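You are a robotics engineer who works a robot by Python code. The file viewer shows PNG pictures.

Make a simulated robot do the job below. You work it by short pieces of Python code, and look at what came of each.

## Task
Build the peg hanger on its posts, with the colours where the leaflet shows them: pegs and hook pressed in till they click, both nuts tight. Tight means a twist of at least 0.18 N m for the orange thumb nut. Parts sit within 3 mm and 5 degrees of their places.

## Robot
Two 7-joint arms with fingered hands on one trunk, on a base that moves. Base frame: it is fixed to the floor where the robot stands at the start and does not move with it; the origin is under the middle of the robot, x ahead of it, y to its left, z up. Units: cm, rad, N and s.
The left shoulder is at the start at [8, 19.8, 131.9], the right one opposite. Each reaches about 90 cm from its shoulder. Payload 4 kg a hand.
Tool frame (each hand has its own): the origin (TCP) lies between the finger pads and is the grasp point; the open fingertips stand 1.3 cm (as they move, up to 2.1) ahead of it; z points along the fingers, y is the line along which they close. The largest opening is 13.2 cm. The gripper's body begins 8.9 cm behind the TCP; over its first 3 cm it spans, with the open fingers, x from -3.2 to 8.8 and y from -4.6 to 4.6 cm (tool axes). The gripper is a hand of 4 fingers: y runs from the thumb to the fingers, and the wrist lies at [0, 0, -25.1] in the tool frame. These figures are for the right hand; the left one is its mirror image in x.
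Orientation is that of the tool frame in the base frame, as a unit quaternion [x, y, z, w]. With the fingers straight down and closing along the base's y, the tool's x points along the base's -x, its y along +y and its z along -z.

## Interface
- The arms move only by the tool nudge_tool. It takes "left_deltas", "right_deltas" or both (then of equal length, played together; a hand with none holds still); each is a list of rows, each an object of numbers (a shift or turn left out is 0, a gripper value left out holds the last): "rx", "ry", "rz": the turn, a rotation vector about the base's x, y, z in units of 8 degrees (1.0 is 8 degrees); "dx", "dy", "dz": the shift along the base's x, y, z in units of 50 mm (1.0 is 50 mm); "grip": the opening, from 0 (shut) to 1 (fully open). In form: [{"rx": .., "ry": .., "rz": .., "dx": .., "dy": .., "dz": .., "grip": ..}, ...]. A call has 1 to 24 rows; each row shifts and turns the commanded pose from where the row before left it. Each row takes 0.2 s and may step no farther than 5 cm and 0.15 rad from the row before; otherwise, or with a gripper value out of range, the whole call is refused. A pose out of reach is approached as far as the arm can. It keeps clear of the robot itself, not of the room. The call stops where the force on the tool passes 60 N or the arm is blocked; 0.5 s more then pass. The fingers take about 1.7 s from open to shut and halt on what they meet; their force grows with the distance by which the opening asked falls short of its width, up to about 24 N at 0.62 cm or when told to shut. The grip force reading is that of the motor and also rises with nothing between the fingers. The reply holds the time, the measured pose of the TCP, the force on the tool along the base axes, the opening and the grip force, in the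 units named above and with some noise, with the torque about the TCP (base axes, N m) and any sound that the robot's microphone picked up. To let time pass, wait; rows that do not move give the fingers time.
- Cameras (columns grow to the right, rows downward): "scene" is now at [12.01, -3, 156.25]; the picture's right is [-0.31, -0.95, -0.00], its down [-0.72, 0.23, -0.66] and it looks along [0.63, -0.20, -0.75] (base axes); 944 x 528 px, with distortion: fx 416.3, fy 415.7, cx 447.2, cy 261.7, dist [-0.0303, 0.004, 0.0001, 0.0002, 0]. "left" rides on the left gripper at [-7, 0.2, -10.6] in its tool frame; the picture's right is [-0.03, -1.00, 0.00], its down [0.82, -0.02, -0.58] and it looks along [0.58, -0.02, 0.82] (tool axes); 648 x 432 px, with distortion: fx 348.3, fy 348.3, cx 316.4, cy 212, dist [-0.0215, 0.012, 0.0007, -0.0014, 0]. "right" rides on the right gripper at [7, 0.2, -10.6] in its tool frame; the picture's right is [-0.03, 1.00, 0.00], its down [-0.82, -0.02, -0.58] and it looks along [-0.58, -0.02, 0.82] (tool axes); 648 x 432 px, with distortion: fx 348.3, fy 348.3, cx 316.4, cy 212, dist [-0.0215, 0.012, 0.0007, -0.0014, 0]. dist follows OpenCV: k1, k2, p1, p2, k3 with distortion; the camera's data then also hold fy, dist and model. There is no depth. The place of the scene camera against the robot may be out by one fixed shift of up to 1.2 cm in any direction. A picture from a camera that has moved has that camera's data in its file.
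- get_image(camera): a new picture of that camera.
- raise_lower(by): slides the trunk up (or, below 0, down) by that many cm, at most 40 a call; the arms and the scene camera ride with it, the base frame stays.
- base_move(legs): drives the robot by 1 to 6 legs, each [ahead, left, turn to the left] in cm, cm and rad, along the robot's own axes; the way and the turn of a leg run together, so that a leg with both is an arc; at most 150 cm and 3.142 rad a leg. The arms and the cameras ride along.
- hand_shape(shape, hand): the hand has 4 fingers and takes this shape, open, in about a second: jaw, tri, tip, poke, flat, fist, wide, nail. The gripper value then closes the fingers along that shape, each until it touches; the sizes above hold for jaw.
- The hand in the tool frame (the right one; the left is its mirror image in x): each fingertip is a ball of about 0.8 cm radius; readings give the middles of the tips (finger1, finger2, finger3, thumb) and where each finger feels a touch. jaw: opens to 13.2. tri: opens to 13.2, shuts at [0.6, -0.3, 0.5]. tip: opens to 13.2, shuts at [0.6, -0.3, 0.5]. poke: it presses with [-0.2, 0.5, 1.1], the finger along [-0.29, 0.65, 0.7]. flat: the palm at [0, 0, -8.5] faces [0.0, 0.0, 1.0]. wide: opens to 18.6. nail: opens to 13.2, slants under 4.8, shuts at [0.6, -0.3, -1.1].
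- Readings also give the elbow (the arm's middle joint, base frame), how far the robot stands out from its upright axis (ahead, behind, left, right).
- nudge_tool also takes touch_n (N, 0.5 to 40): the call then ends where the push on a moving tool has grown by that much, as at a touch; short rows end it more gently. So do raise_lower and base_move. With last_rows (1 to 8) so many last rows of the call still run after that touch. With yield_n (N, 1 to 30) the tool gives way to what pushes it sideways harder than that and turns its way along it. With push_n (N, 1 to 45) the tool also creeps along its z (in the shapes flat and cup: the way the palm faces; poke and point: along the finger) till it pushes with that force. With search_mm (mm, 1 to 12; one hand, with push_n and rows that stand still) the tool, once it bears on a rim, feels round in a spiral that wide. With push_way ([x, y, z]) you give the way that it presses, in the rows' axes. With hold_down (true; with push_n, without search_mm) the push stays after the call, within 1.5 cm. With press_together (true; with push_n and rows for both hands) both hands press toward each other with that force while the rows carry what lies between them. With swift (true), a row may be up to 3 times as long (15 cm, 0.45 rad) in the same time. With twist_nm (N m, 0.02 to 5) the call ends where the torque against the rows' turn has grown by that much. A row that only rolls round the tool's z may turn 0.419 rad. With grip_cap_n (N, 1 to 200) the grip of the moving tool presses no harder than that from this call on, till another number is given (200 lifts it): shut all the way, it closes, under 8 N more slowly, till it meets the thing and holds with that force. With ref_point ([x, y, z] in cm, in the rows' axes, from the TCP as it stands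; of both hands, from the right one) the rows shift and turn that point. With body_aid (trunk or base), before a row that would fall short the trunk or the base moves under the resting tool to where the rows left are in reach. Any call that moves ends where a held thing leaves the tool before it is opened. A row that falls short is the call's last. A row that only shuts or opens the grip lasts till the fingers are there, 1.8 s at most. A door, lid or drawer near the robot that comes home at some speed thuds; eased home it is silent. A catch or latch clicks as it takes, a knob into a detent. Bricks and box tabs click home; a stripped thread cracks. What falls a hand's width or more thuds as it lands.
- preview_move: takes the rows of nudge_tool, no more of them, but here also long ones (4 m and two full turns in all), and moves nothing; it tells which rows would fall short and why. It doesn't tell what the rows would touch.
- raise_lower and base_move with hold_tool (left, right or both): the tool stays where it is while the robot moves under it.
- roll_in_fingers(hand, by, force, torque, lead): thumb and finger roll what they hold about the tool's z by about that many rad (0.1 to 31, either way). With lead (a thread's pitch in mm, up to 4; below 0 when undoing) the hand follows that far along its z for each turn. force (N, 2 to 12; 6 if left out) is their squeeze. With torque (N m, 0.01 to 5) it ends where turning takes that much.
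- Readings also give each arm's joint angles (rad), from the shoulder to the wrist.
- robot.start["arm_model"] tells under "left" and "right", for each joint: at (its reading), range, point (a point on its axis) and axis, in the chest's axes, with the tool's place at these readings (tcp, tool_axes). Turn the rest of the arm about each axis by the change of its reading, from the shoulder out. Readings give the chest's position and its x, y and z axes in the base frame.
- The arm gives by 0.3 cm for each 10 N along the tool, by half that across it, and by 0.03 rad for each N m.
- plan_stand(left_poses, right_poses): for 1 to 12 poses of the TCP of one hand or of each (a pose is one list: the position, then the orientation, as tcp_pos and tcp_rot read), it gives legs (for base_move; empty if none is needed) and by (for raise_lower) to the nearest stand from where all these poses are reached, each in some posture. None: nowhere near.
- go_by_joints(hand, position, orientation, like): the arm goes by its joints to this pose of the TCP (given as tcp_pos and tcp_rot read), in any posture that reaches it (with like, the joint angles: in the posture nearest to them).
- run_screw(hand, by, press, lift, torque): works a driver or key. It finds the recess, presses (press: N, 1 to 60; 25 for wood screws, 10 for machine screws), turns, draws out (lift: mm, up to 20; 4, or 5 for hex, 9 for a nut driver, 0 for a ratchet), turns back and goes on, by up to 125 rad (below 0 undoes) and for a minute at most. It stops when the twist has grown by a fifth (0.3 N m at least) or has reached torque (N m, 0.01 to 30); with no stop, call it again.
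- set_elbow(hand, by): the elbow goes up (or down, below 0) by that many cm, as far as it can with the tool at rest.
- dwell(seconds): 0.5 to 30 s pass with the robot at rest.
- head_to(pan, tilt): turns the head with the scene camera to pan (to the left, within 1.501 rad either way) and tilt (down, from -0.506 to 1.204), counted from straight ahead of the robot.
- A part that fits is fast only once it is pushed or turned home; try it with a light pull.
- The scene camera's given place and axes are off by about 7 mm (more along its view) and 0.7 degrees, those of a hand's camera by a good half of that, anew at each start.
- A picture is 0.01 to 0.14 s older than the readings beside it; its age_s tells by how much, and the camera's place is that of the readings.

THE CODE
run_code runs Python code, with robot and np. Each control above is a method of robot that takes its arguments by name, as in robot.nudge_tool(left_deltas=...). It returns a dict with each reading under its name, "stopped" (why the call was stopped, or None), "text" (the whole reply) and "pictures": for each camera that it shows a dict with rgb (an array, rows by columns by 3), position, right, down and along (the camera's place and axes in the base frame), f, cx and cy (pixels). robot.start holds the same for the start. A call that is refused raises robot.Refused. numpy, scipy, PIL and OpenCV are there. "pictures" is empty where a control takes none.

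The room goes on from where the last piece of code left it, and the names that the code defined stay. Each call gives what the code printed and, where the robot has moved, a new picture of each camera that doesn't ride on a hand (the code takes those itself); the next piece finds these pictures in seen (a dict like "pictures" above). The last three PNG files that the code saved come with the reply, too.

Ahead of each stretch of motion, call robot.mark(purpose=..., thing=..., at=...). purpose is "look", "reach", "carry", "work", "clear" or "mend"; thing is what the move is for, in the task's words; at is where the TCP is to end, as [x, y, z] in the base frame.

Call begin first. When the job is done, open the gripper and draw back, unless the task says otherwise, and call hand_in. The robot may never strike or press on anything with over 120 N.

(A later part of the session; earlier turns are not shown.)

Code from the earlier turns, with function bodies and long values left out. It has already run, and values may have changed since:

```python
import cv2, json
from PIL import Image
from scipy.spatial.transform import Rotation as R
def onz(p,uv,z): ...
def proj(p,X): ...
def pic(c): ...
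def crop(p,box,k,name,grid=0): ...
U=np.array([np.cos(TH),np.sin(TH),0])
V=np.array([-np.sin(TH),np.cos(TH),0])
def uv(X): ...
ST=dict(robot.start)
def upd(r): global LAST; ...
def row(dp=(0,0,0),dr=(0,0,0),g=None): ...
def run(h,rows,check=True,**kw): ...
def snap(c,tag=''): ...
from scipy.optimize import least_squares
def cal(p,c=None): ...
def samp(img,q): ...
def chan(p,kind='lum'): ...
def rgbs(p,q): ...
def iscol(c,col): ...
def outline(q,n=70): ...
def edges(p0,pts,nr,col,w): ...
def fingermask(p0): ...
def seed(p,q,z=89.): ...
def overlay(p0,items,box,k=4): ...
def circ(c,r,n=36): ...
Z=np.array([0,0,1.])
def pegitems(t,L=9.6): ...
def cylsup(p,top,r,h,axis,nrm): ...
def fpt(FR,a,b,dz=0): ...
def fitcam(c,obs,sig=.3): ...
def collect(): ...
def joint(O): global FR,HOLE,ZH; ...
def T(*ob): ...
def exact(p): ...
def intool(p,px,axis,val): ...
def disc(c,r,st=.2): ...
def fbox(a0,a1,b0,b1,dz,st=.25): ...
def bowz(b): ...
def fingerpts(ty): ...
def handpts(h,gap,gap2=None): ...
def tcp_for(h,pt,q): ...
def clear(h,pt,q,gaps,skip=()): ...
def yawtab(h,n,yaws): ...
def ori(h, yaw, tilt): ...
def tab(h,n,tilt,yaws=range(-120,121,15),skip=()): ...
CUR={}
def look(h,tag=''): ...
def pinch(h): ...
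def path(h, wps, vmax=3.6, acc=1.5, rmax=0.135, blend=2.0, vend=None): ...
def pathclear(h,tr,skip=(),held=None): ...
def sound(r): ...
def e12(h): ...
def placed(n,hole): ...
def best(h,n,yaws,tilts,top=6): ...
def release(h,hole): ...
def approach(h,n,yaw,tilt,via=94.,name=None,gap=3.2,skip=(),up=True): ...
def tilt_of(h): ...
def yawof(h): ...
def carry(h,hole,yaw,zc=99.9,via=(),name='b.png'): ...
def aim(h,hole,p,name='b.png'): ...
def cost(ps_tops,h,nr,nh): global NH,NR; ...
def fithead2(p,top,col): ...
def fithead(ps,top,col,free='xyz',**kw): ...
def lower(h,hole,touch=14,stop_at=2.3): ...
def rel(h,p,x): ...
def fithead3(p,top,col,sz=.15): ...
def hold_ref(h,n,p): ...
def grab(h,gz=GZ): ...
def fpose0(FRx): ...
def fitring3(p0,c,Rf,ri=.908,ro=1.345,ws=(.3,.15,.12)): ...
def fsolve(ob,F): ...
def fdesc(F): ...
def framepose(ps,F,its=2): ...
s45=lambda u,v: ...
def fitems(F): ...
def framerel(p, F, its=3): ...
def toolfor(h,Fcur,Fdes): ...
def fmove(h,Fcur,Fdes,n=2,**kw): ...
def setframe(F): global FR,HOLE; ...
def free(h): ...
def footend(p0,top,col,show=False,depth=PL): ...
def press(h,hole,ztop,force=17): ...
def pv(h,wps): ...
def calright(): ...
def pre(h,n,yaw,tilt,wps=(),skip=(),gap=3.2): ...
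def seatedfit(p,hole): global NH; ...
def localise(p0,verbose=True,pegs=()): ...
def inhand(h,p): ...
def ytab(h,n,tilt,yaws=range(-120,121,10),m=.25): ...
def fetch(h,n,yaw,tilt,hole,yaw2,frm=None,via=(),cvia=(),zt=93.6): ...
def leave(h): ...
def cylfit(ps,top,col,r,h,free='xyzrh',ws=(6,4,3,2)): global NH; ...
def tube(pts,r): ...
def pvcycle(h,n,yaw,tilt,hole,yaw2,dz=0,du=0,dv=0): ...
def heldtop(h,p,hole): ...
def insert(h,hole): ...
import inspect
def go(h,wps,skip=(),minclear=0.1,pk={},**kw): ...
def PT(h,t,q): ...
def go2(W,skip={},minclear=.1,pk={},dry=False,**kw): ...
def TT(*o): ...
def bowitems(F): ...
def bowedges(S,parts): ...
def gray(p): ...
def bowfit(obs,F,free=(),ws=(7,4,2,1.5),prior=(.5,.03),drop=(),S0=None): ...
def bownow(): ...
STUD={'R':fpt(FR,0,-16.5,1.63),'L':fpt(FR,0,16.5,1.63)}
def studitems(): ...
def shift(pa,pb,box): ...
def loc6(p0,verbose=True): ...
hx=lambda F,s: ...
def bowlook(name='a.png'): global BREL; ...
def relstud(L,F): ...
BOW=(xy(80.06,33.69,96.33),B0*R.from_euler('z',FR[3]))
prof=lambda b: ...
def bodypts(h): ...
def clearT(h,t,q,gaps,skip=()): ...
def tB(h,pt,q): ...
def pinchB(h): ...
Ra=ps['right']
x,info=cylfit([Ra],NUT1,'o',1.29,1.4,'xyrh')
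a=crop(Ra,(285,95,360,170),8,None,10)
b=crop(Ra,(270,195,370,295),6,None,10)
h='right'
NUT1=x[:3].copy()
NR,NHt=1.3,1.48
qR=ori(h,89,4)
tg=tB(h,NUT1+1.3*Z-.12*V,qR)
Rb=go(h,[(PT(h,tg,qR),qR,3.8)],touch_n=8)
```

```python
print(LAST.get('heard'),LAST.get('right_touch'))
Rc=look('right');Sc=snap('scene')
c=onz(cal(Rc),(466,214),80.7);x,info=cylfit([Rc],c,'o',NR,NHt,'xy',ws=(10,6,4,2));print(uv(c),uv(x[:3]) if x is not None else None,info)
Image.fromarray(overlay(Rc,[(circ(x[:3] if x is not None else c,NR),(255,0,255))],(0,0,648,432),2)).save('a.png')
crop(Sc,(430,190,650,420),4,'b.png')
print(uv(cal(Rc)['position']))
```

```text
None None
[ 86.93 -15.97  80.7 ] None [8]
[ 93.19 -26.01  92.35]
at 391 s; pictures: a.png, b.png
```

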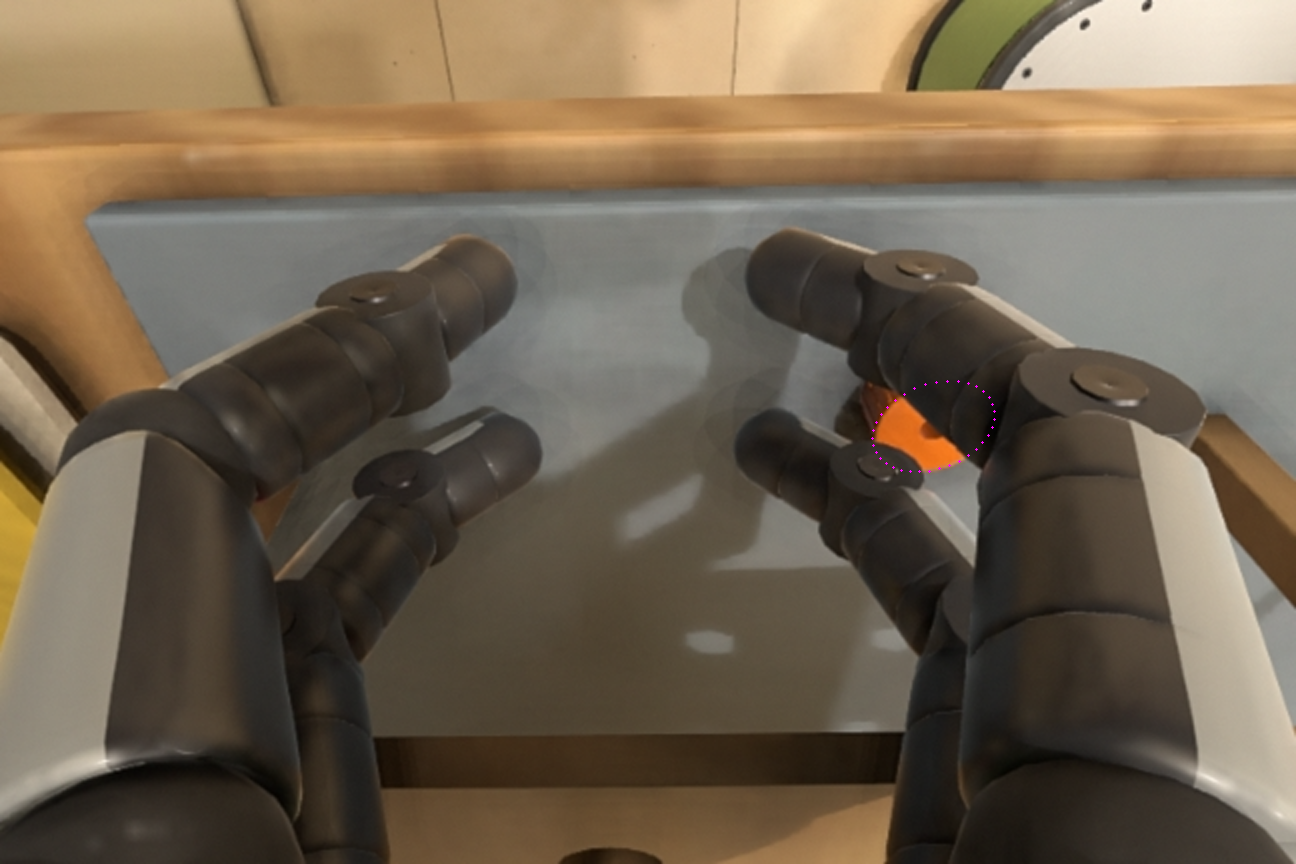

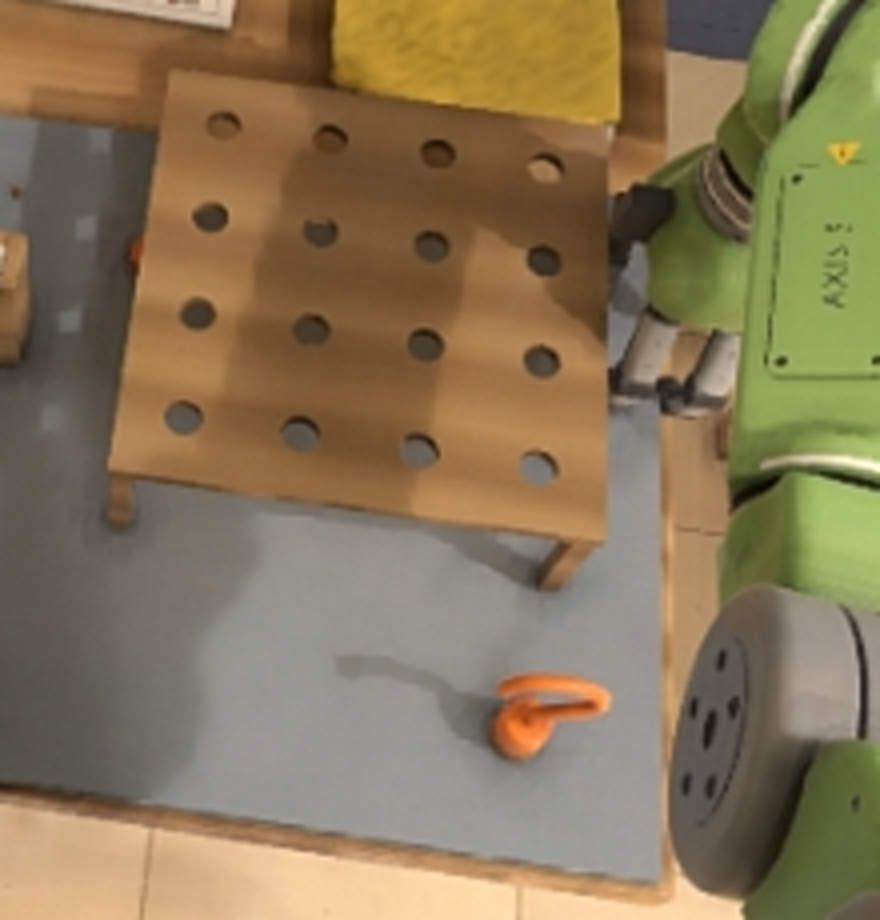

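```python
NUT1=c.copy();qR=ori(h,89,5.5)
for off in (0,.1,.2): print(clearT(h,tB(h,NUT1-.27*Z-off*V,qR),qR,[3.8,2.]))
robot.mark(purpose='mend',thing='orange thumb nut',at=list(tB(h,NUT1-.3*Z,qR)))
tg=tB(h,NUT1+1.55*Z-.35*V,qR)
Rd=go(h,[(PT(h,tg+5*U+.1*Z,qR),qR,3.8),(PT(h,tg,qR),qR,3.8)],touch_n=8)
x,info=cylfit([Rd],NUT1,'o',NR,NHt,'xyz',ws=(10,6,4,2))
if x is not None: print(uv(x[:3]),info,'nut-pinch',uv(x[:3]-pinchB(h)))
Image.fromarray(overlay(Rd,[(circ(x[:3] if x is not None else NUT1,NR),(255,0,255))],(170,80,480,432),2.5)).save('a.png')
```

```text
{'rack': 0.21, 'mat': -0.02}
{'rack': 0.31, 'mat': -0.02}
{'rack': 0.41, 'mat': -0.02}
go right 4 rows; clear (0.36, 'rack') t 393.6 stop None pinch [ 86.8  -19.94  81.96] err [-0.08 -0.04  0.06] F [-0.1, 0.7, 0.1] gap 3.91 []
[ 86.9  -16.09  80.81] ([70], 0.21) nut-pinch [ 0.02  0.26 -1.47]
at 394 s; pictures: scene, a.png
```

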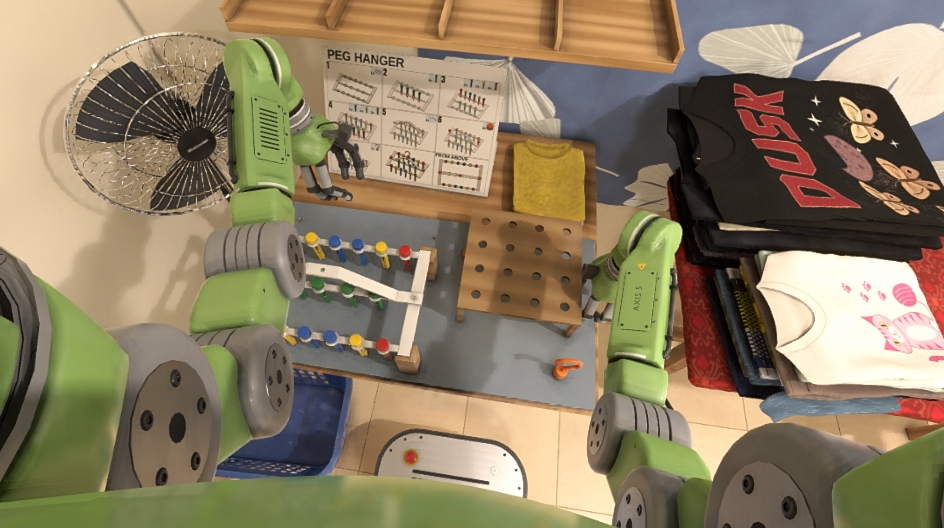

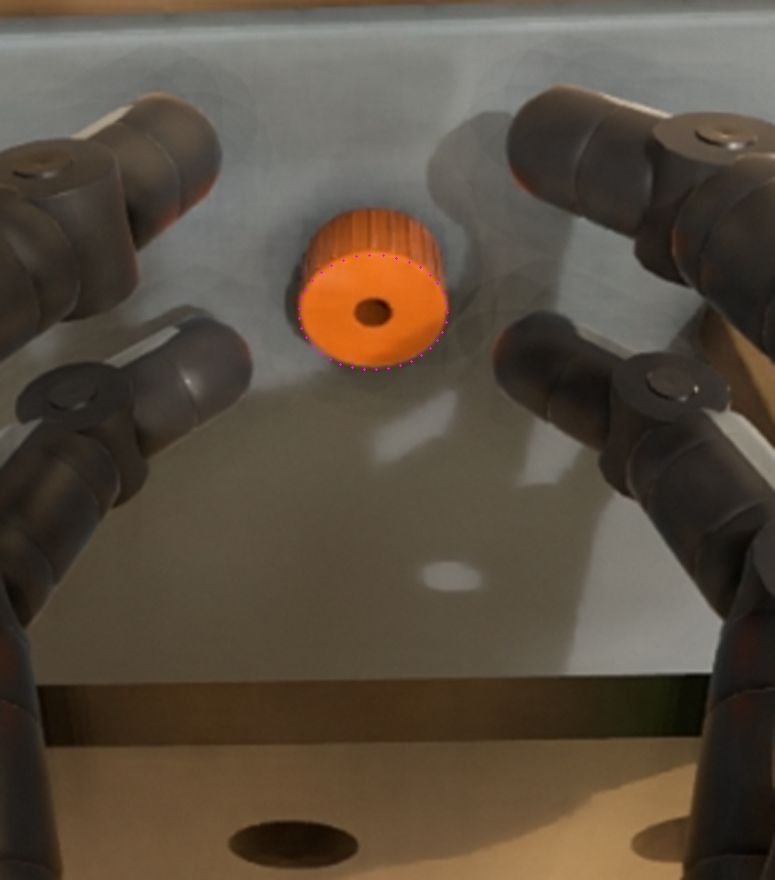

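```python
NUT1=x[:3].copy()
robot.mark(purpose='reach',thing='orange thumb nut',at=list(tB(h,NUT1-.35*Z,qR)))
r=run(h,[row(-.7*Z+.07*V+.02*U),row(-.6*Z+.06*V),row(-.5*Z+.04*V),row()],check=False,touch_n=3);print(r['stopped'],ST['right_force'],r.get('right_touch'))
Re=look(h);x,info=cylfit([Re],NUT1,'o',NR,NHt,'xyz',ws=(10,6,4,2));d=uv(x[:3]-pinchB(h));print(uv(x[:3]),info,'nut-pinch',d)
if abs(d[0])<.3 and abs(d[1])<.3 and d[2]>.15:
    r=run(h,[row(g=1.6/13.2)],check=False);Rf=look(h);print(ST['right_finger_gap'],ST['right_grasp_force'],ST['right_force'],r.get('right_touch'),ST['right_fingertips'])
    x,info=cylfit([Rf],x[:3],'o',NR,NHt,'xyz',ws=(6,4,2));print(uv(x[:3]),info,'nut-pinch',uv(x[:3]-pinchB(h)))
    Image.fromarray(np.hstack([crop(Re,(220,100,420,300),3,None),crop(Rf,(220,100,420,300),3,None)])).save('a.png')
```

```text
None [0.1, -1.3, 1.5] [[2.2, 2.65, 1.39], None, None, None]
[ 87.03 -15.92  80.8 ] ([70], 0.21) nut-pinch [-0.03  0.02  0.27]
2.02 15.5 [-0.5, -0.7, -0.1] [None, [-2.06, 1.27, 0.34], [-1.68, -1.18, 0.41], None] [[1.88, 0.34, -0.06], [-1.78, 1.83, 0.36], [-1.76, -1.65, 0.44], [1.92, -0.93, 0.06]]
[ 86.99 -16.03  80.92] ([48], 0.21) nut-pinch [ 0.04 -0.01  0.42]
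at 397 s; pictures: scene, a.png
```

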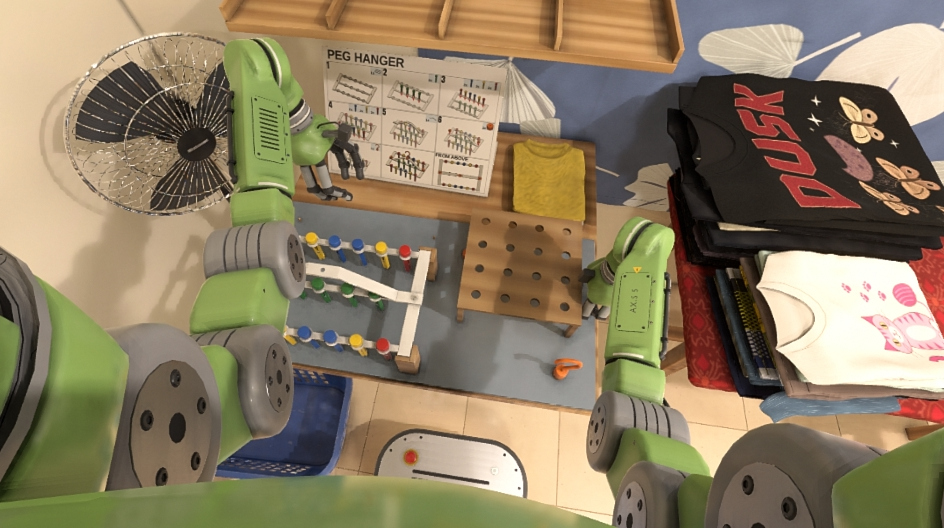

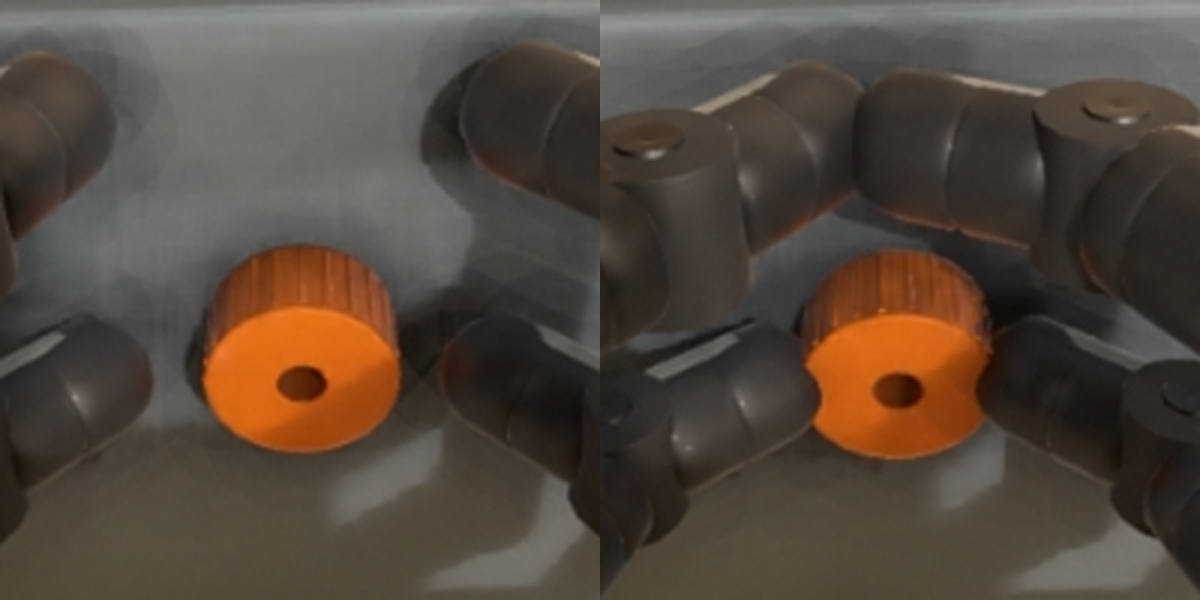

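```python
t,q=CUR[h];NREL=(q.inv().apply(x[:3]-t),q.inv().apply(Z))
def nutnow(h): t,q=CUR[h];return t+q.apply(NREL[0]),q.apply(NREL[1])
def tN(X,q): return np.array(X)-q.apply(NREL[0])
q2=R.from_euler('z',np.radians(95-yawof(h)))*q;tg=STUD['R']+(NHt+2.3)*Z
robot.mark(purpose='carry',thing='orange thumb nut',at=list(tN(STUD['R']+NHt*Z,q2)))
n0=nutnow(h)[0]
w=[(PT(h,tN(n0+3*Z-.7*V,q),q),q),(PT(h,tN(n0+12.5*Z-1.3*V,q),q),q),(PT(h,tN(tg-4*V+.6*Z,q2),q2),q2),(PT(h,tN(tg,q2),q2),q2)]
Rg=go(h,w,pk=dict(vmax=3.2,acc=1.1));localise(Rg);CUR[h]=Rg['tcp']
x,info=cylfit([Rg],nutnow(h)[0],'o',NR,NHt,'xyz',ws=(6,4,2));t,q=CUR[h];print(uv(x[:3]),info,'slip',q.inv().apply(x[:3]-t)-NREL[0],'nut-stud',uv(x[:3]-STUD['R']))
Fb,_=bowfit([(Rg,('sR','fR','top'))],BOW,prior=(.3,.004));print(uv(hx(Fb,-1)-hx(BOW,-1)))
Image.fromarray(overlay(Rg,[(circ(x[:3],NR),(255,0,255))]+studitems()+bowitems(BOW),(220,120,420,432),3)).save('a.png')
```

```text
go right 18 rows; clear (0.19, 'rack') t 401.7 stop None pinch [79.89 13.6  93.22] err [-0.12  0.01 -0.07] F [0.1, 0.2, -0.2] gap 1.99 ['right_touch: [-, [-1.96, 1.21, 0.4], [-1.64, -1.14, 0.41], -]']
  loc ['n3', 'n4'] [-0.01  0.04  0.16] sd [0.04 0.13 0.07] res 0.3
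[79.61 17.27 94.01] ([48], 0.25) slip [-0.05  0.    0.14] nut-stud [-0.12  0.12  3.76]
bow [80.12 33.4  96.32] rpy [ 0.08 -0.03 -1.17] {} n [38] res 0.12 sd [0.01 0.01 0.01] [0.2  0.23 0.13]
[ 0.   -0.28 -0.03]
at 402 s; pictures: scene, a.png
```

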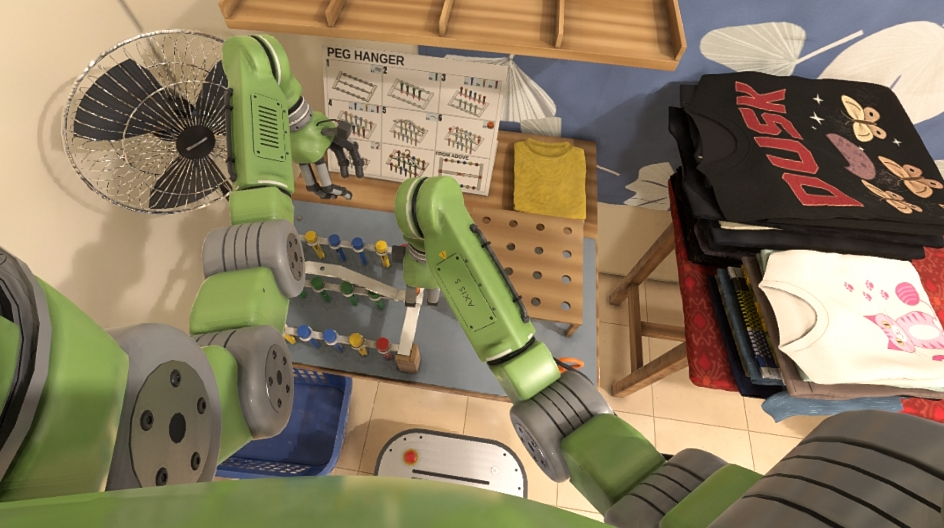

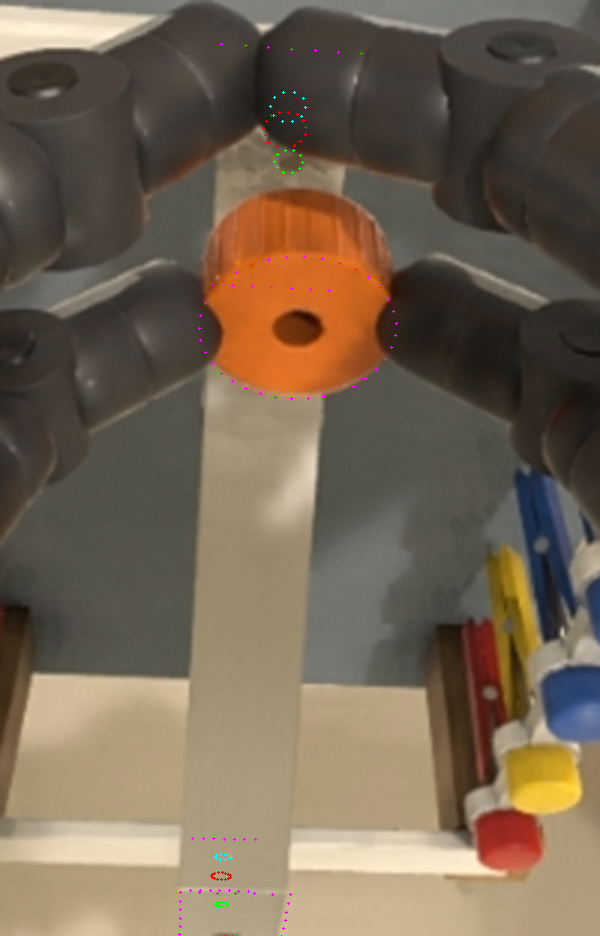

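```python
def nutfit(p0,X,ax,ws=(3,2,1.5),show=False):
    p=cal(p0);X=np.array(X,float);ax=np.array(ax,float);im=cv2.GaussianBlur(p0['rgb'].astype(np.float32),(0,0),.5);G=im[...,0]*.7+im[...,1]*.3
    b1=np.cross(ax,p['right']);b1/=np.linalg.norm(b1);b2=np.cross(ax,b1)
    def mk(y): a=ax+y[3]*b1+y[4]*b2;return X+y[:3],a/np.linalg.norm(a)
    def cpts(c,a,r,an):
        e1=np.cross(a,p['right']);e1/=np.linalg.norm(e1);e2=np.cross(a,e1);return c+r*(np.outer(np.cos(an),e1)+np.outer(np.sin(an),e2))
    y=np.zeros(5)
    for w in ws:
        c,a=mk(y);pts,nr=outline(cylsup(p,c,NR,NHt,a,None));E=edges(p0,pts,nr,'o',w+1);M=[]
        for r_,an,sg in((NR,np.linspace(0,2*np.pi,72),-1),(.33,np.linspace(0,2*np.pi,25)[:-1],1)):
            P3=cpts(c,a,r_,an);q=proj(p,P3);tq=proj(p,cpts(c,a,r_,an+.01))-q;n=np.c_[-tq[:,1],tq[:,0]];n/=np.linalg.norm(n,axis=1)[:,None];n*=np.sign(((q-proj(p,c))*n).sum(1))[:,None]
            for j in range(len(an)):
                if r_>1 and ((P3[j]-c)@(p['position']-c)<0 or abs(n[j,1])<.75): continue
                t=np.linspace(-w,w,31);dI=np.gradient(samp(G,q[j]+t[:,None]*n[j]),t);dI=np.abs(dI) if r_>1 else dI;m=dI.argmax()
                if m in(0,30) or dI[m]<5: continue
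                k=(dI>.6*dI[m])&(np.abs(t-t[m])<1.2);M.append((r_,an[j],q[j]+n[j]*(t[k]*dI[k]).sum()/dI[k].sum(),n[j]))
        def f(y):
            c,a=mk(y);o=cylsup(p,c,NR,NHt,a,E[:,2:])[0]-(E[:,:2]*E[:,2:]).sum(1)
            return np.r_[o/.3,[(proj(p,cpts(c,a,r_,np.array([an]))[0])-q)@n/.3 for r_,an,q,n in M],y[3:]/.1,y[:3]/.5]
        s=least_squares(f,y,loss='cauchy');y=s.x
    c,a=mk(y);return c,a,(len(E),len(M),round(float(np.median(np.abs(s.fun))*.3),2))
for p_,X_ in ((Rd,NUT1),(Re,NUT1),(Rf,NUT1),(Rg,x[:3])):
    c,a,i=nutfit(p_,X_,Z);t,q=p_['tcp'];print(uv(c),np.degrees(uv(a)[:2]),i,'tool',q.inv().apply(c-t),np.degrees(q.inv().apply(a)[:2]))
Image.fromarray(overlay(Rg,studitems(),(295,155,340,200),16)).save('a.png')
print(proj(cal(Rg),STUD['R']))
```

```text
[ 86.91 -15.62  80.16] [-0.36 -7.39] (70, 42, 0.32) tool [-2.35 -0.02  2.67] [2.37 0.37]
[ 87.03 -15.91  80.75] [ 0.07 -2.59] (49, 44, 0.18) tool [-1.85  0.03  0.29] [-2.47  0.08]
[ 86.99 -15.35  80.15] [-0.69 -7.45] (50, 43, 0.34) tool [-2.44 -0.02  0.91] [2.37 0.68]
[79.55 17.95 93.24] [ 0.5  -8.28] (50, 38, 0.32) tool [-2.49 -0.03  1.05] [2.83 0.17]
[315.71 173.41]
at 402 s; pictures: a.png
```

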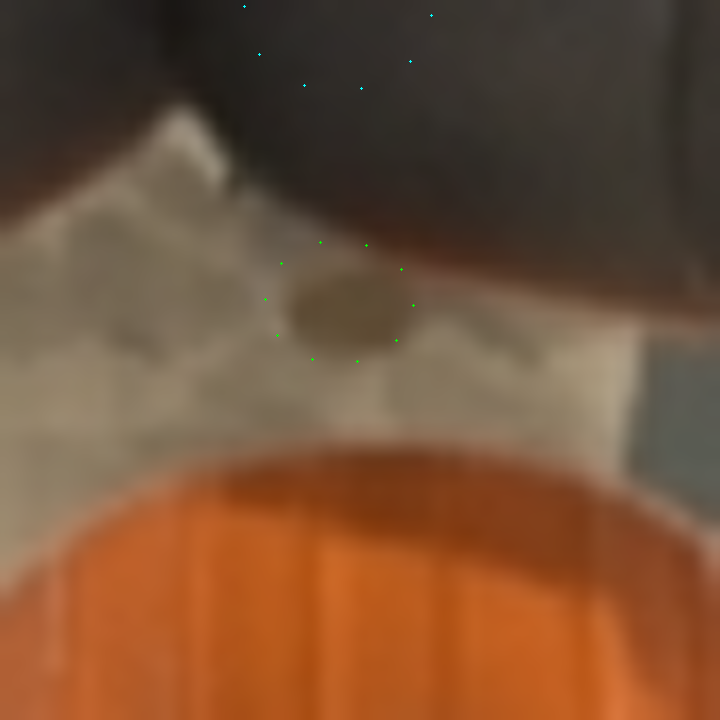

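```python
t,q=CUR[h];NREL=(q.inv().apply(x[:3]-t),q.inv().apply(Z));tz0=np.array(ST['right_tcp_pos'])
r=run(h,[row(.09*U-.04*V-.9*Z),row(-.8*Z),row(-.35*Z)]+[row(-.1*Z)]*9+[row()],check=False,touch_n=2.5);print(r['stopped'],ST['right_force'],r.get('heard'),uv(np.array(ST['right_tcp_pos'])-tz0))
Rh=look(h);localise(Rh);CUR[h]=Rh['tcp']
x,info=cylfit([Rh],nutnow(h)[0],'o',NR,NHt,'xyz',ws=(6,4,2));t,q=CUR[h];print(uv(x[:3]),info,'slip',q.inv().apply(x[:3]-t)-NREL[0],'nut-stud',uv(x[:3]-STUD['R']),r.get('right_touch'))
Image.fromarray(np.hstack([crop(Rg,(240,110,400,290),4,None),overlay(Rh,studitems()+bowitems(BOW),(240,110,400,290),4)])).save('a.png')
```

```text
None [-0.7, 0.3, -0.3] None [ 0.14 -0.15 -2.84]
  loc ['n3', 'n4'] [-0.03  0.02  0.14] sd [0.04 0.12 0.06] res 0.58
[79.78 17.06 91.07] ([44], 0.23) slip [ 0.11 -0.   -0.12] nut-stud [ 0.05 -0.1   0.82] [None, [-1.92, 1.24, 0.45], [-1.73, -1.17, 0.35], None]
at 405 s; pictures: scene, a.png
```

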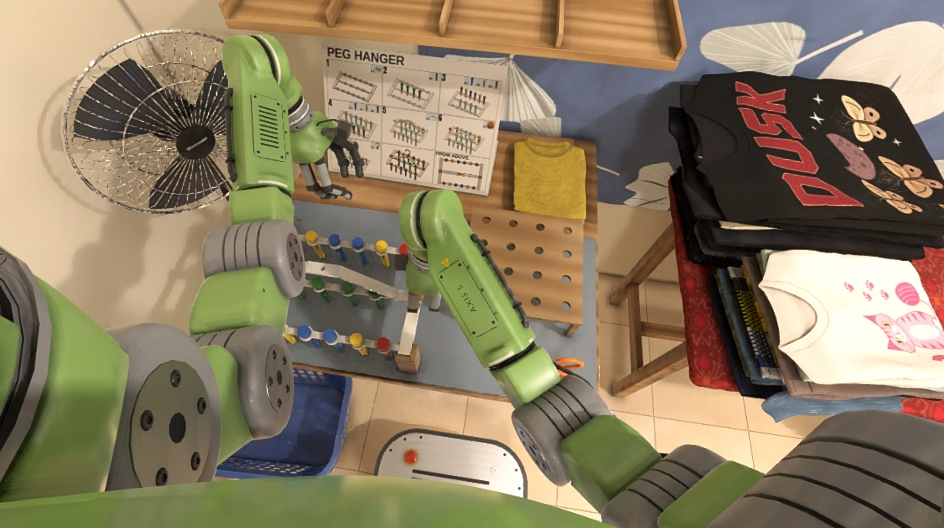

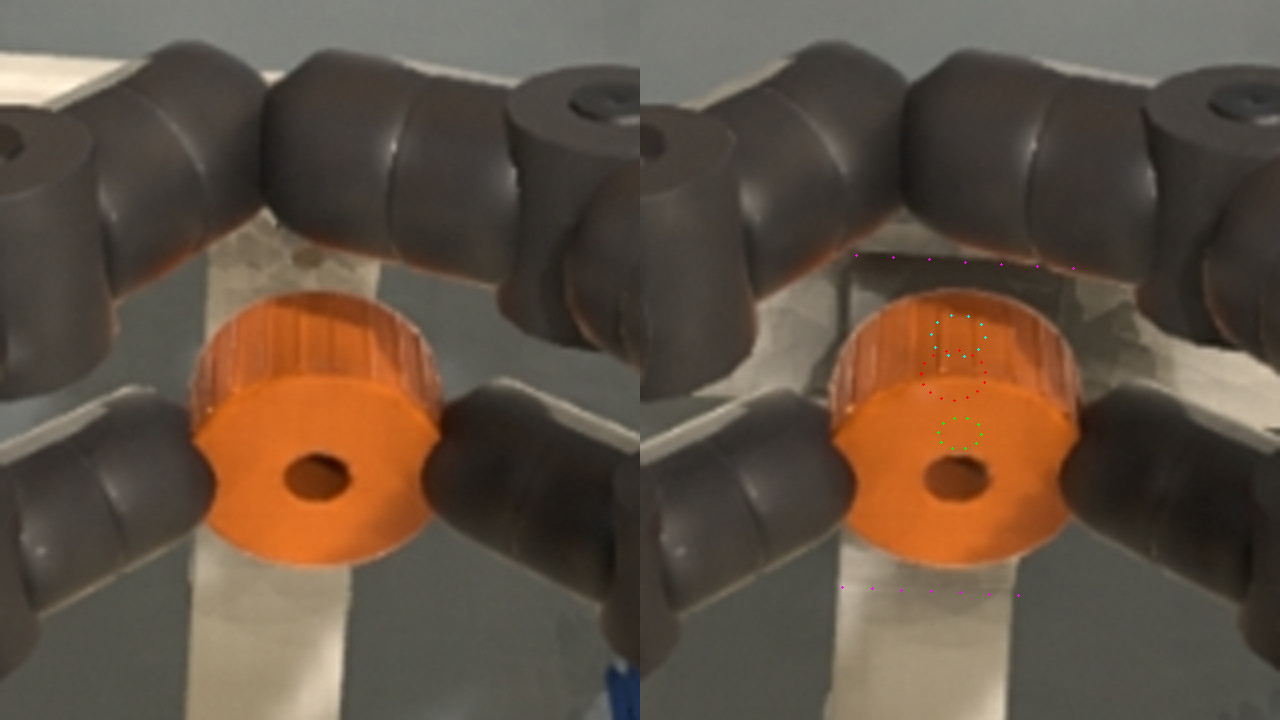

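```python
tz0=np.array(ST['right_tcp_pos'])
r=run(h,[row(-.08*Z+.005*V)]*9+[row()],check=False,touch_n=3);print(r['stopped'],ST['right_force'],r.get('heard'),uv(np.array(ST['right_tcp_pos'])-tz0))
Ri=look(h);localise(Ri);CUR[h]=Ri['tcp']
x,info=cylfit([Ri],nutnow(h)[0],'o',NR,NHt,'xyz',ws=(6,4,2));t,q=CUR[h];print(uv(x[:3]),info,'slip',q.inv().apply(x[:3]-t)-NREL[0],'nut-stud',uv(x[:3]-STUD['R']),r.get('right_touch'))
Image.fromarray(np.hstack([crop(Rh,(240,110,400,290),4,None),overlay(Ri,studitems()+bowitems(BOW),(240,110,400,290),4)])).save('a.png')
print(ST['right_joint angles'],yawof(h),ST['right_ft_torque'],ST['right_grasp_force'])
```

```text
stopped in row 3 (right hand): the force on the tool changed by as much as was asked; the commanded pose now lies on the row's line, as far along as the tool got [-0.3, -0.5, 0.7] None [ 0.01 -0.02 -0.02]
  loc ['n3', 'n4'] [-0.02  0.02  0.14] sd [0.04 0.12 0.06] res 0.57
[79.78 17.08 91.03] ([45], 0.21) slip [ 0.08 -0.   -0.1 ] nut-stud [ 0.05 -0.08  0.78] [None, [-1.84, 1.3, 0.4], [-1.73, -1.19, 0.37], None]
[-0.693, 0.031, 0.454, 1.386, 2.391, 2.286, -0.206] 94.8546219999891 [-0.01, 0.02, 0.01] 14.1
at 406 s; pictures: scene, a.png
```

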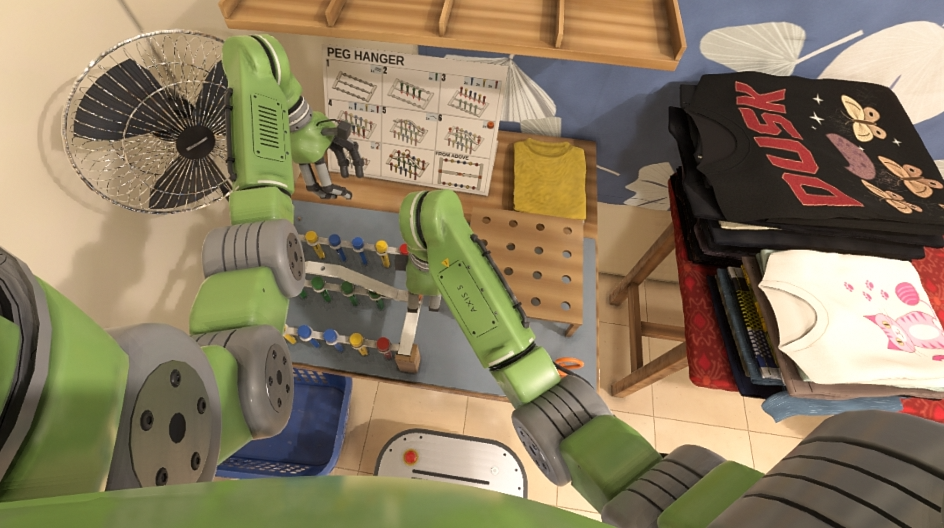

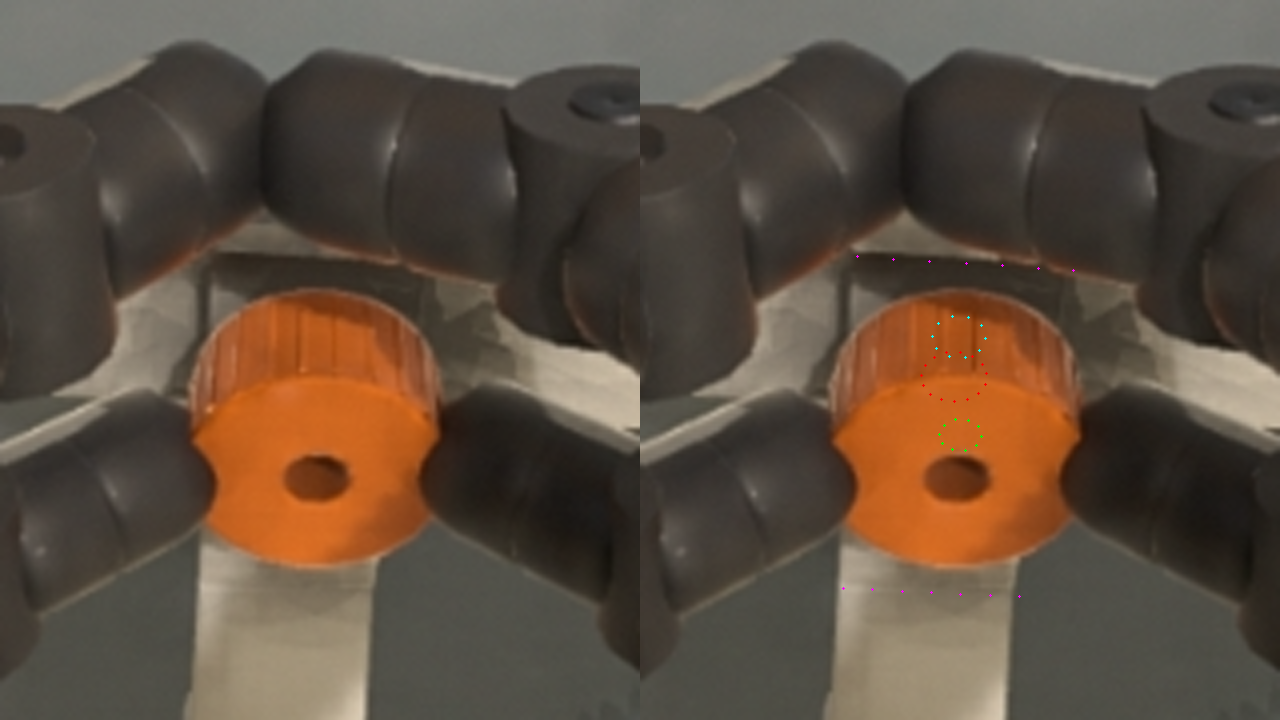

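```python
for tilt,dz in ((5.5,0),(0,0),(0,-.35)):
    s=''
    for y in range(-120,241,20):
        q=ori(h,y,tilt);c=clearT(h,tB(h,STUD['R']+(.5+dz)*Z,q),q,[(0,2.),(3.4,3.4)]);c.pop('mat');s+=' %d:%.1f'%(y,min(c.values()))
    print(tilt,dz,s)
s=''
for y in range(-120,241,20):
    q=ori(h,y,0);c=clearT(h,STUD['R']+.55*Z,q,[0,2.2]);c.pop('mat');s+=' %d:%.1f'%(y,min(c.values()))
print('cage',s)
def turnrows(h,deg,cen=None,dz=0,step=.145,g=None):
    t,q=CUR[h];c=cen;n=int(np.ceil(abs(np.radians(deg))/step));rows=[];a=np.radians(deg)/n
    for i in range(n):
        t2=c+R.from_euler('z',a).apply(t-c);rows.append(row(t2-t+dz/n*Z,(0,0,a),g));t=t2
    return rows
t,q=CUR[h];cen=t+q.apply([-1.8,.03,.4]);print(robot.preview_move(right_deltas=turnrows(h,-140,cen))['text'][:200]);print(robot.preview_move(right_deltas=turnrows(h,130,cen))['text'][:200])
```

```text
5.5 0  -120:-0.3 -100:0.1 -80:0.1 -60:-0.3 -40:-0.2 -20:0.7 0:0.7 20:0.7 40:0.7 60:0.7 80:0.8 100:0.8 120:0.7 140:0.7 160:0.7 180:0.7 200:0.7 220:-0.3 240:-0.3
0 0  -120:-0.1 -100:0.3 -80:0.3 -60:-0.1 -40:0.0 -20:0.7 0:0.7 20:0.7 40:0.7 60:0.7 80:0.8 100:0.8 120:0.7 140:0.7 160:0.7 180:0.7 200:0.7 220:0.0 240:-0.1
0 -0.35  -120:-0.3 -100:0.1 -80:0.1 -60:-0.3 -40:-0.2 -20:0.3 0:0.3 20:0.3 40:0.3 60:0.4 80:0.5 100:0.5 120:0.4 140:0.3 160:0.3 180:0.3 200:0.3 220:-0.3 240:-0.3
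cage  -120:0.2 -100:0.2 -80:0.2 -60:0.2 -40:0.2 -20:0.2 0:0.4 20:0.2 40:0.2 60:0.2 80:0.2 100:0.2 120:0.2 140:0.2 160:0.2 180:0.4 200:0.2 220:0.2 240:0.2
every row is in reach
right fingertips at the last pose, as now bent (base frame): [[79.6, -5.1, 90.8], [82.6, -7.7, 90.6], [79.5, -9.3, 90.6], [78.5, -5.6, 90.6]]
every row is in reach
right fingertips at the last pose, as now bent (base frame): [[84.4, -7.1, 90.8], [81.9, -10.1, 90.6], [80.3, -6.9, 90.6], [84.0, -6.0, 90.6]]
at 406 s; pictures: scene
```

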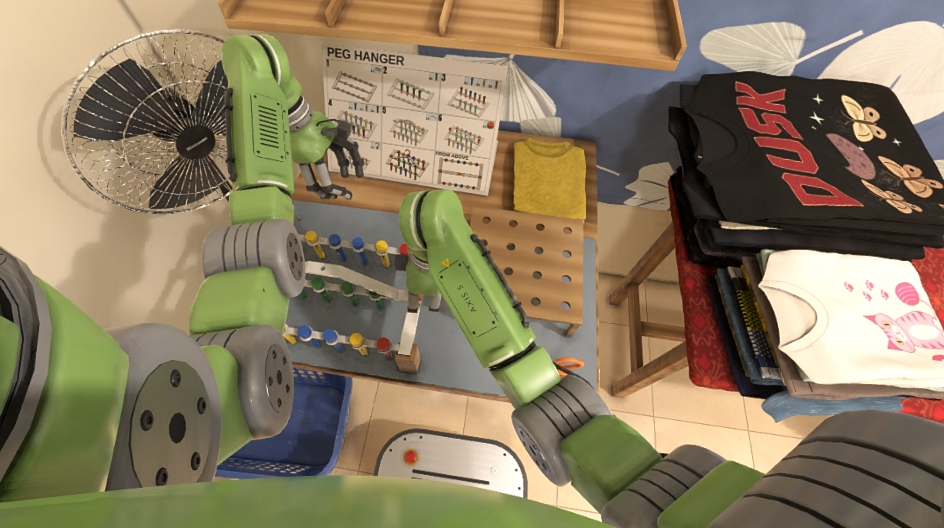

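```python
robot.mark(purpose='work',thing='orange thumb nut',at=list(CUR[h][0]))
r=run(h,turnrows(h,-116,cen),push_n=3,push_way=[0,0,-1],twist_nm=.3)
print(r['text'].split('head pan')[1]);print(r['clock'],ST['right_force'],ST['right_ft_torque'],r.get('heard'),r.get('right_touch'))
Rj=look(h);localise(Rj);CUR[h]=Rj['tcp']
x,info=cylfit([Rj],nutnow(h)[0],'o',NR,NHt,'xyz',ws=(6,4,2));t,q=CUR[h];print(uv(x[:3]),info,'slip',q.inv().apply(x[:3]-t)-NREL[0],'nut-stud',uv(x[:3]-STUD['R']),yawof(h),ST['right_joint angles'])
Image.fromarray(np.hstack([crop(Ri,(240,110,400,290),4,None),overlay(Rj,studitems()+bowitems(BOW),(240,110,400,290),4)])).save('a.png')
```

```text
, tilt: [0.15, 1.08]
stops so far: 1
409.3 [-2.0, 0.7, 2.2] [-0.03, -0.04, 0.02] None [None, [-1.88, 1.25, 0.42], [-1.65, -1.23, 0.46], None]
  no landmarks
[79.83 16.89 90.98] ([48], 0.22) slip [ 0.02 -0.04 -0.1 ] nut-stud [ 0.1  -0.27  0.73] -21.217893652474658 [-0.862, 0.15, 0.265, 1.47, 2.168, 2.354, 1.894]
at 409 s; pictures: scene, a.png
```

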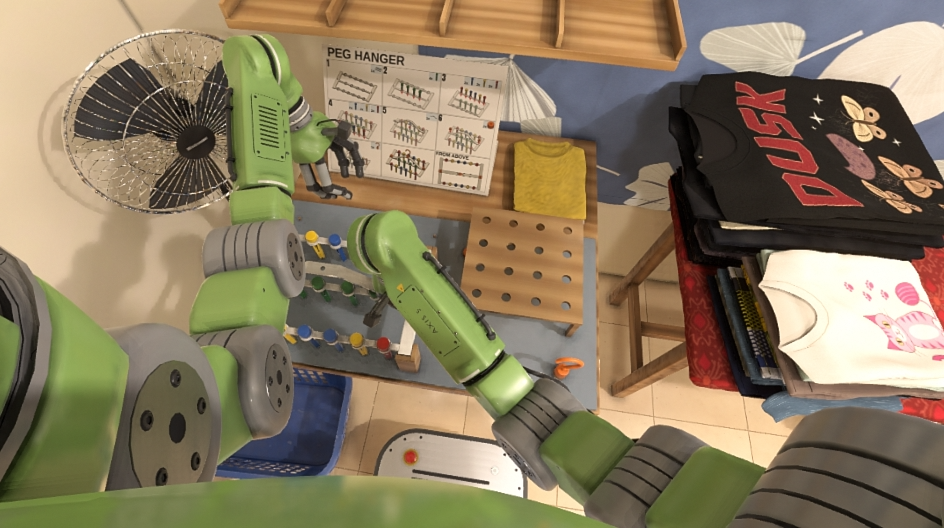

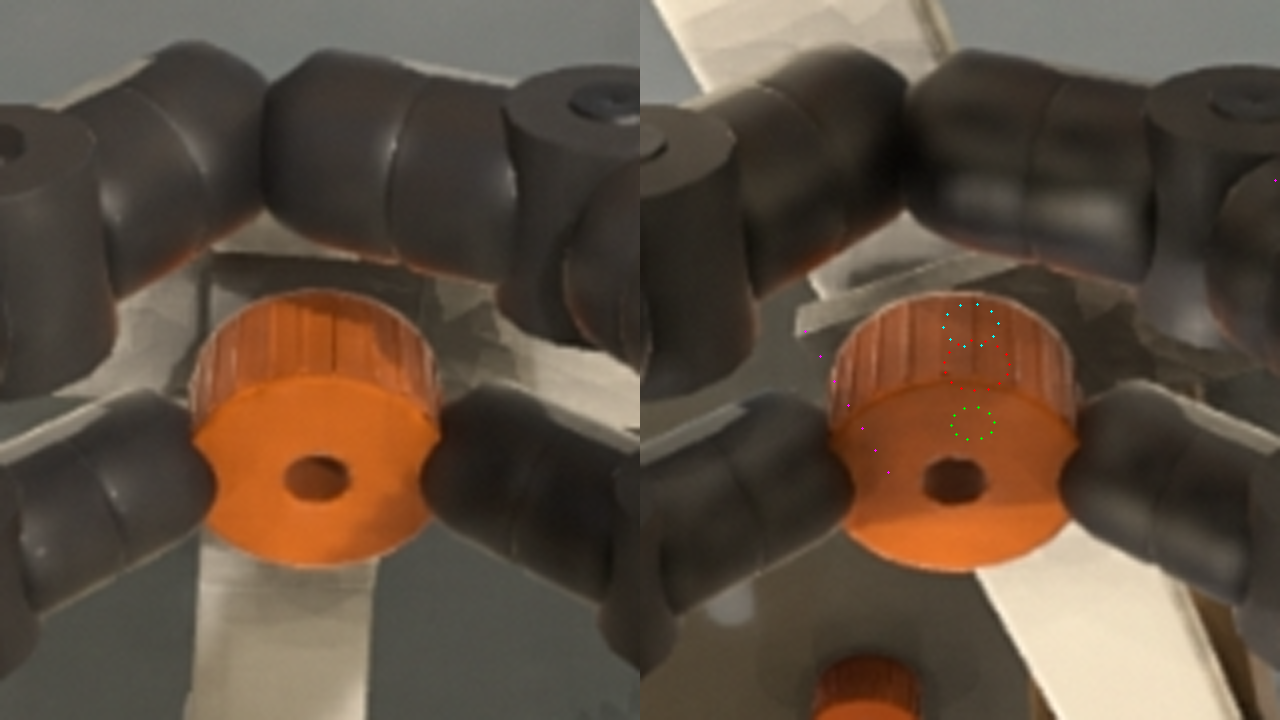

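```python
t,q=CUR[h];cen=t+q.apply([-1.8,.0,.4]);ntop=x[2];tc=np.r_[(.5*cen+.5*STUD['R'])[:2],ntop+.08]
y0=yawof(h);y1=y0+25;q1=ori(h,y1,0)
dr=(q1*q.inv()).as_rotvec();rows=[row(g=3.3/13.2)]+[row((tc-t)/4,dr/4)]*4
def rollrows(h,deg,q,step=.40,dz=0,g=None):
    n=int(np.ceil(abs(np.radians(deg))/step))+1;w=np.ones(n);w[0]=w[-1]=.5;w*=np.radians(deg)/w.sum();ax=-q.apply(Z)
    return [row((0,0,0),ax*a,g) for a in w]
rows+=rollrows(h,235-y1,q1)
print(len(rows),robot.preview_move(right_deltas=rows)['text'][:300])
r=run(h,rows);Rk=look(h);print(r['stopped'],r['clock'],yawof(h),ST['right_joint angles'],ST['right_force'],r.get('right_touch'))
localise(Rk);CUR[h]=Rk['tcp'];x,info=cylfit([Rk],np.r_[tc[:2],ntop],'o',NR,NHt,'xyz',ws=(8,6,4,2));t,q=CUR[h];print(uv(x[:3]),info,'in tool',q.inv().apply(x[:3]-t),np.degrees(uv(q.apply(Z))[:2]))
Image.fromarray(overlay(Rk,[(circ(x[:3],NR),(255,0,255))],(170,40,480,340),3)).save('a.png')
```

```text
17 every row is in reach
right fingertips at the last pose, as now bent (base frame): [[82.7, -7.6, 90.9], [80.7, -10.9, 90.4], [78.6, -8.1, 90.4], [82.0, -6.6, 90.7]]
None 413.7 -124.50293717257263 [-0.775, -0.033, 0.789, 1.007, 2.368, 2.187, -2.538] [-0.8, -0.2, 0.0] None
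  no landmarks
[79.47 17.06 90.84] ([47], 0.22) in tool [-0.13 -0.1   0.04] [0.36 0.  ]
at 414 s; pictures: scene, a.png
```

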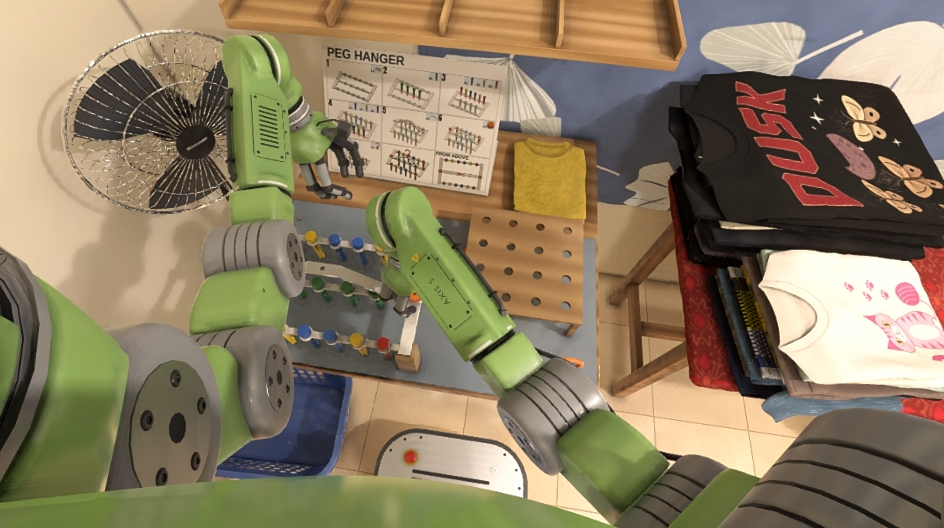

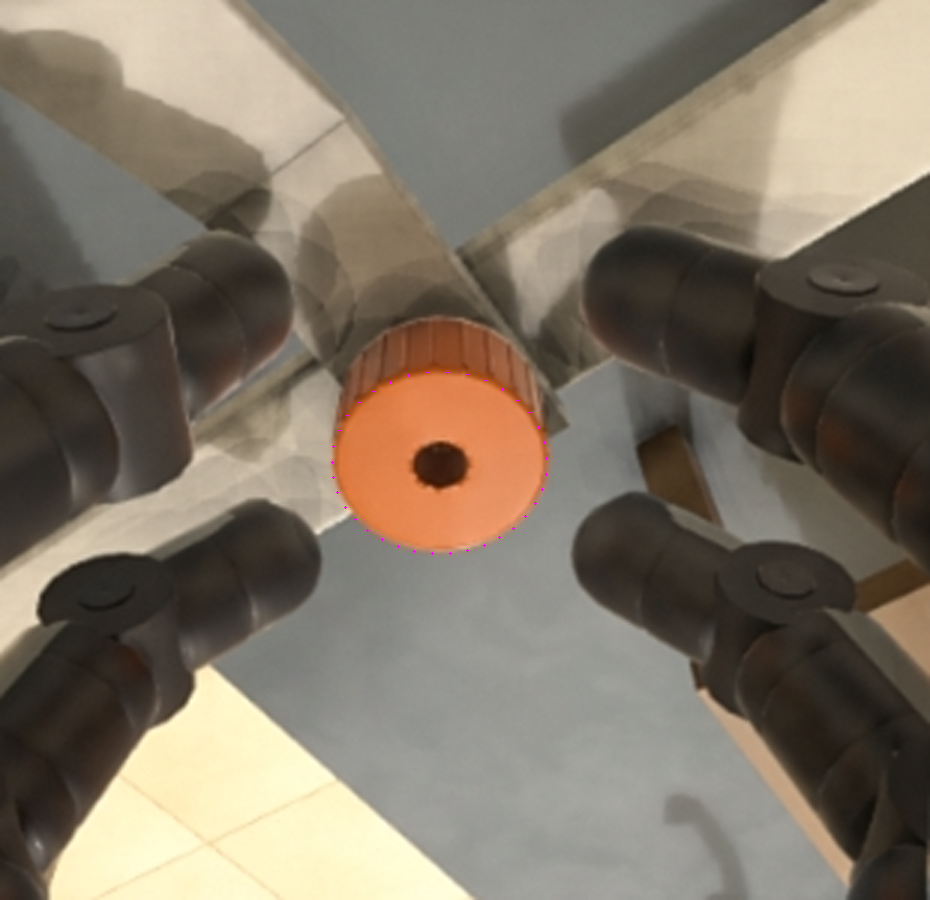

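```python
r=run(h,[row(q.apply([-.1,-.07,0])*[1,1,0]),row(g=0.)],check=False);Rl=look(h)
print(r['clock'],ST['right_finger_gap'],ST['right_grasp_force'],ST['right_force'],ST['right_ft_torque'],r.get('right_touch'),ST['right_fingertips'])
Image.fromarray(crop(Rl,(170,40,480,340),3,None)).save('a.png')
```

```text
415.8 0.0 11.6 [0.3, -0.4, 0.5] [0.0, -0.01, 0.01] None [[1.77, 0.6, 0.63], [-1.78, 0.55, 0.58], [-1.78, -0.56, 0.48], [1.86, -0.47, 0.58]]
at 416 s; pictures: scene, a.png
```

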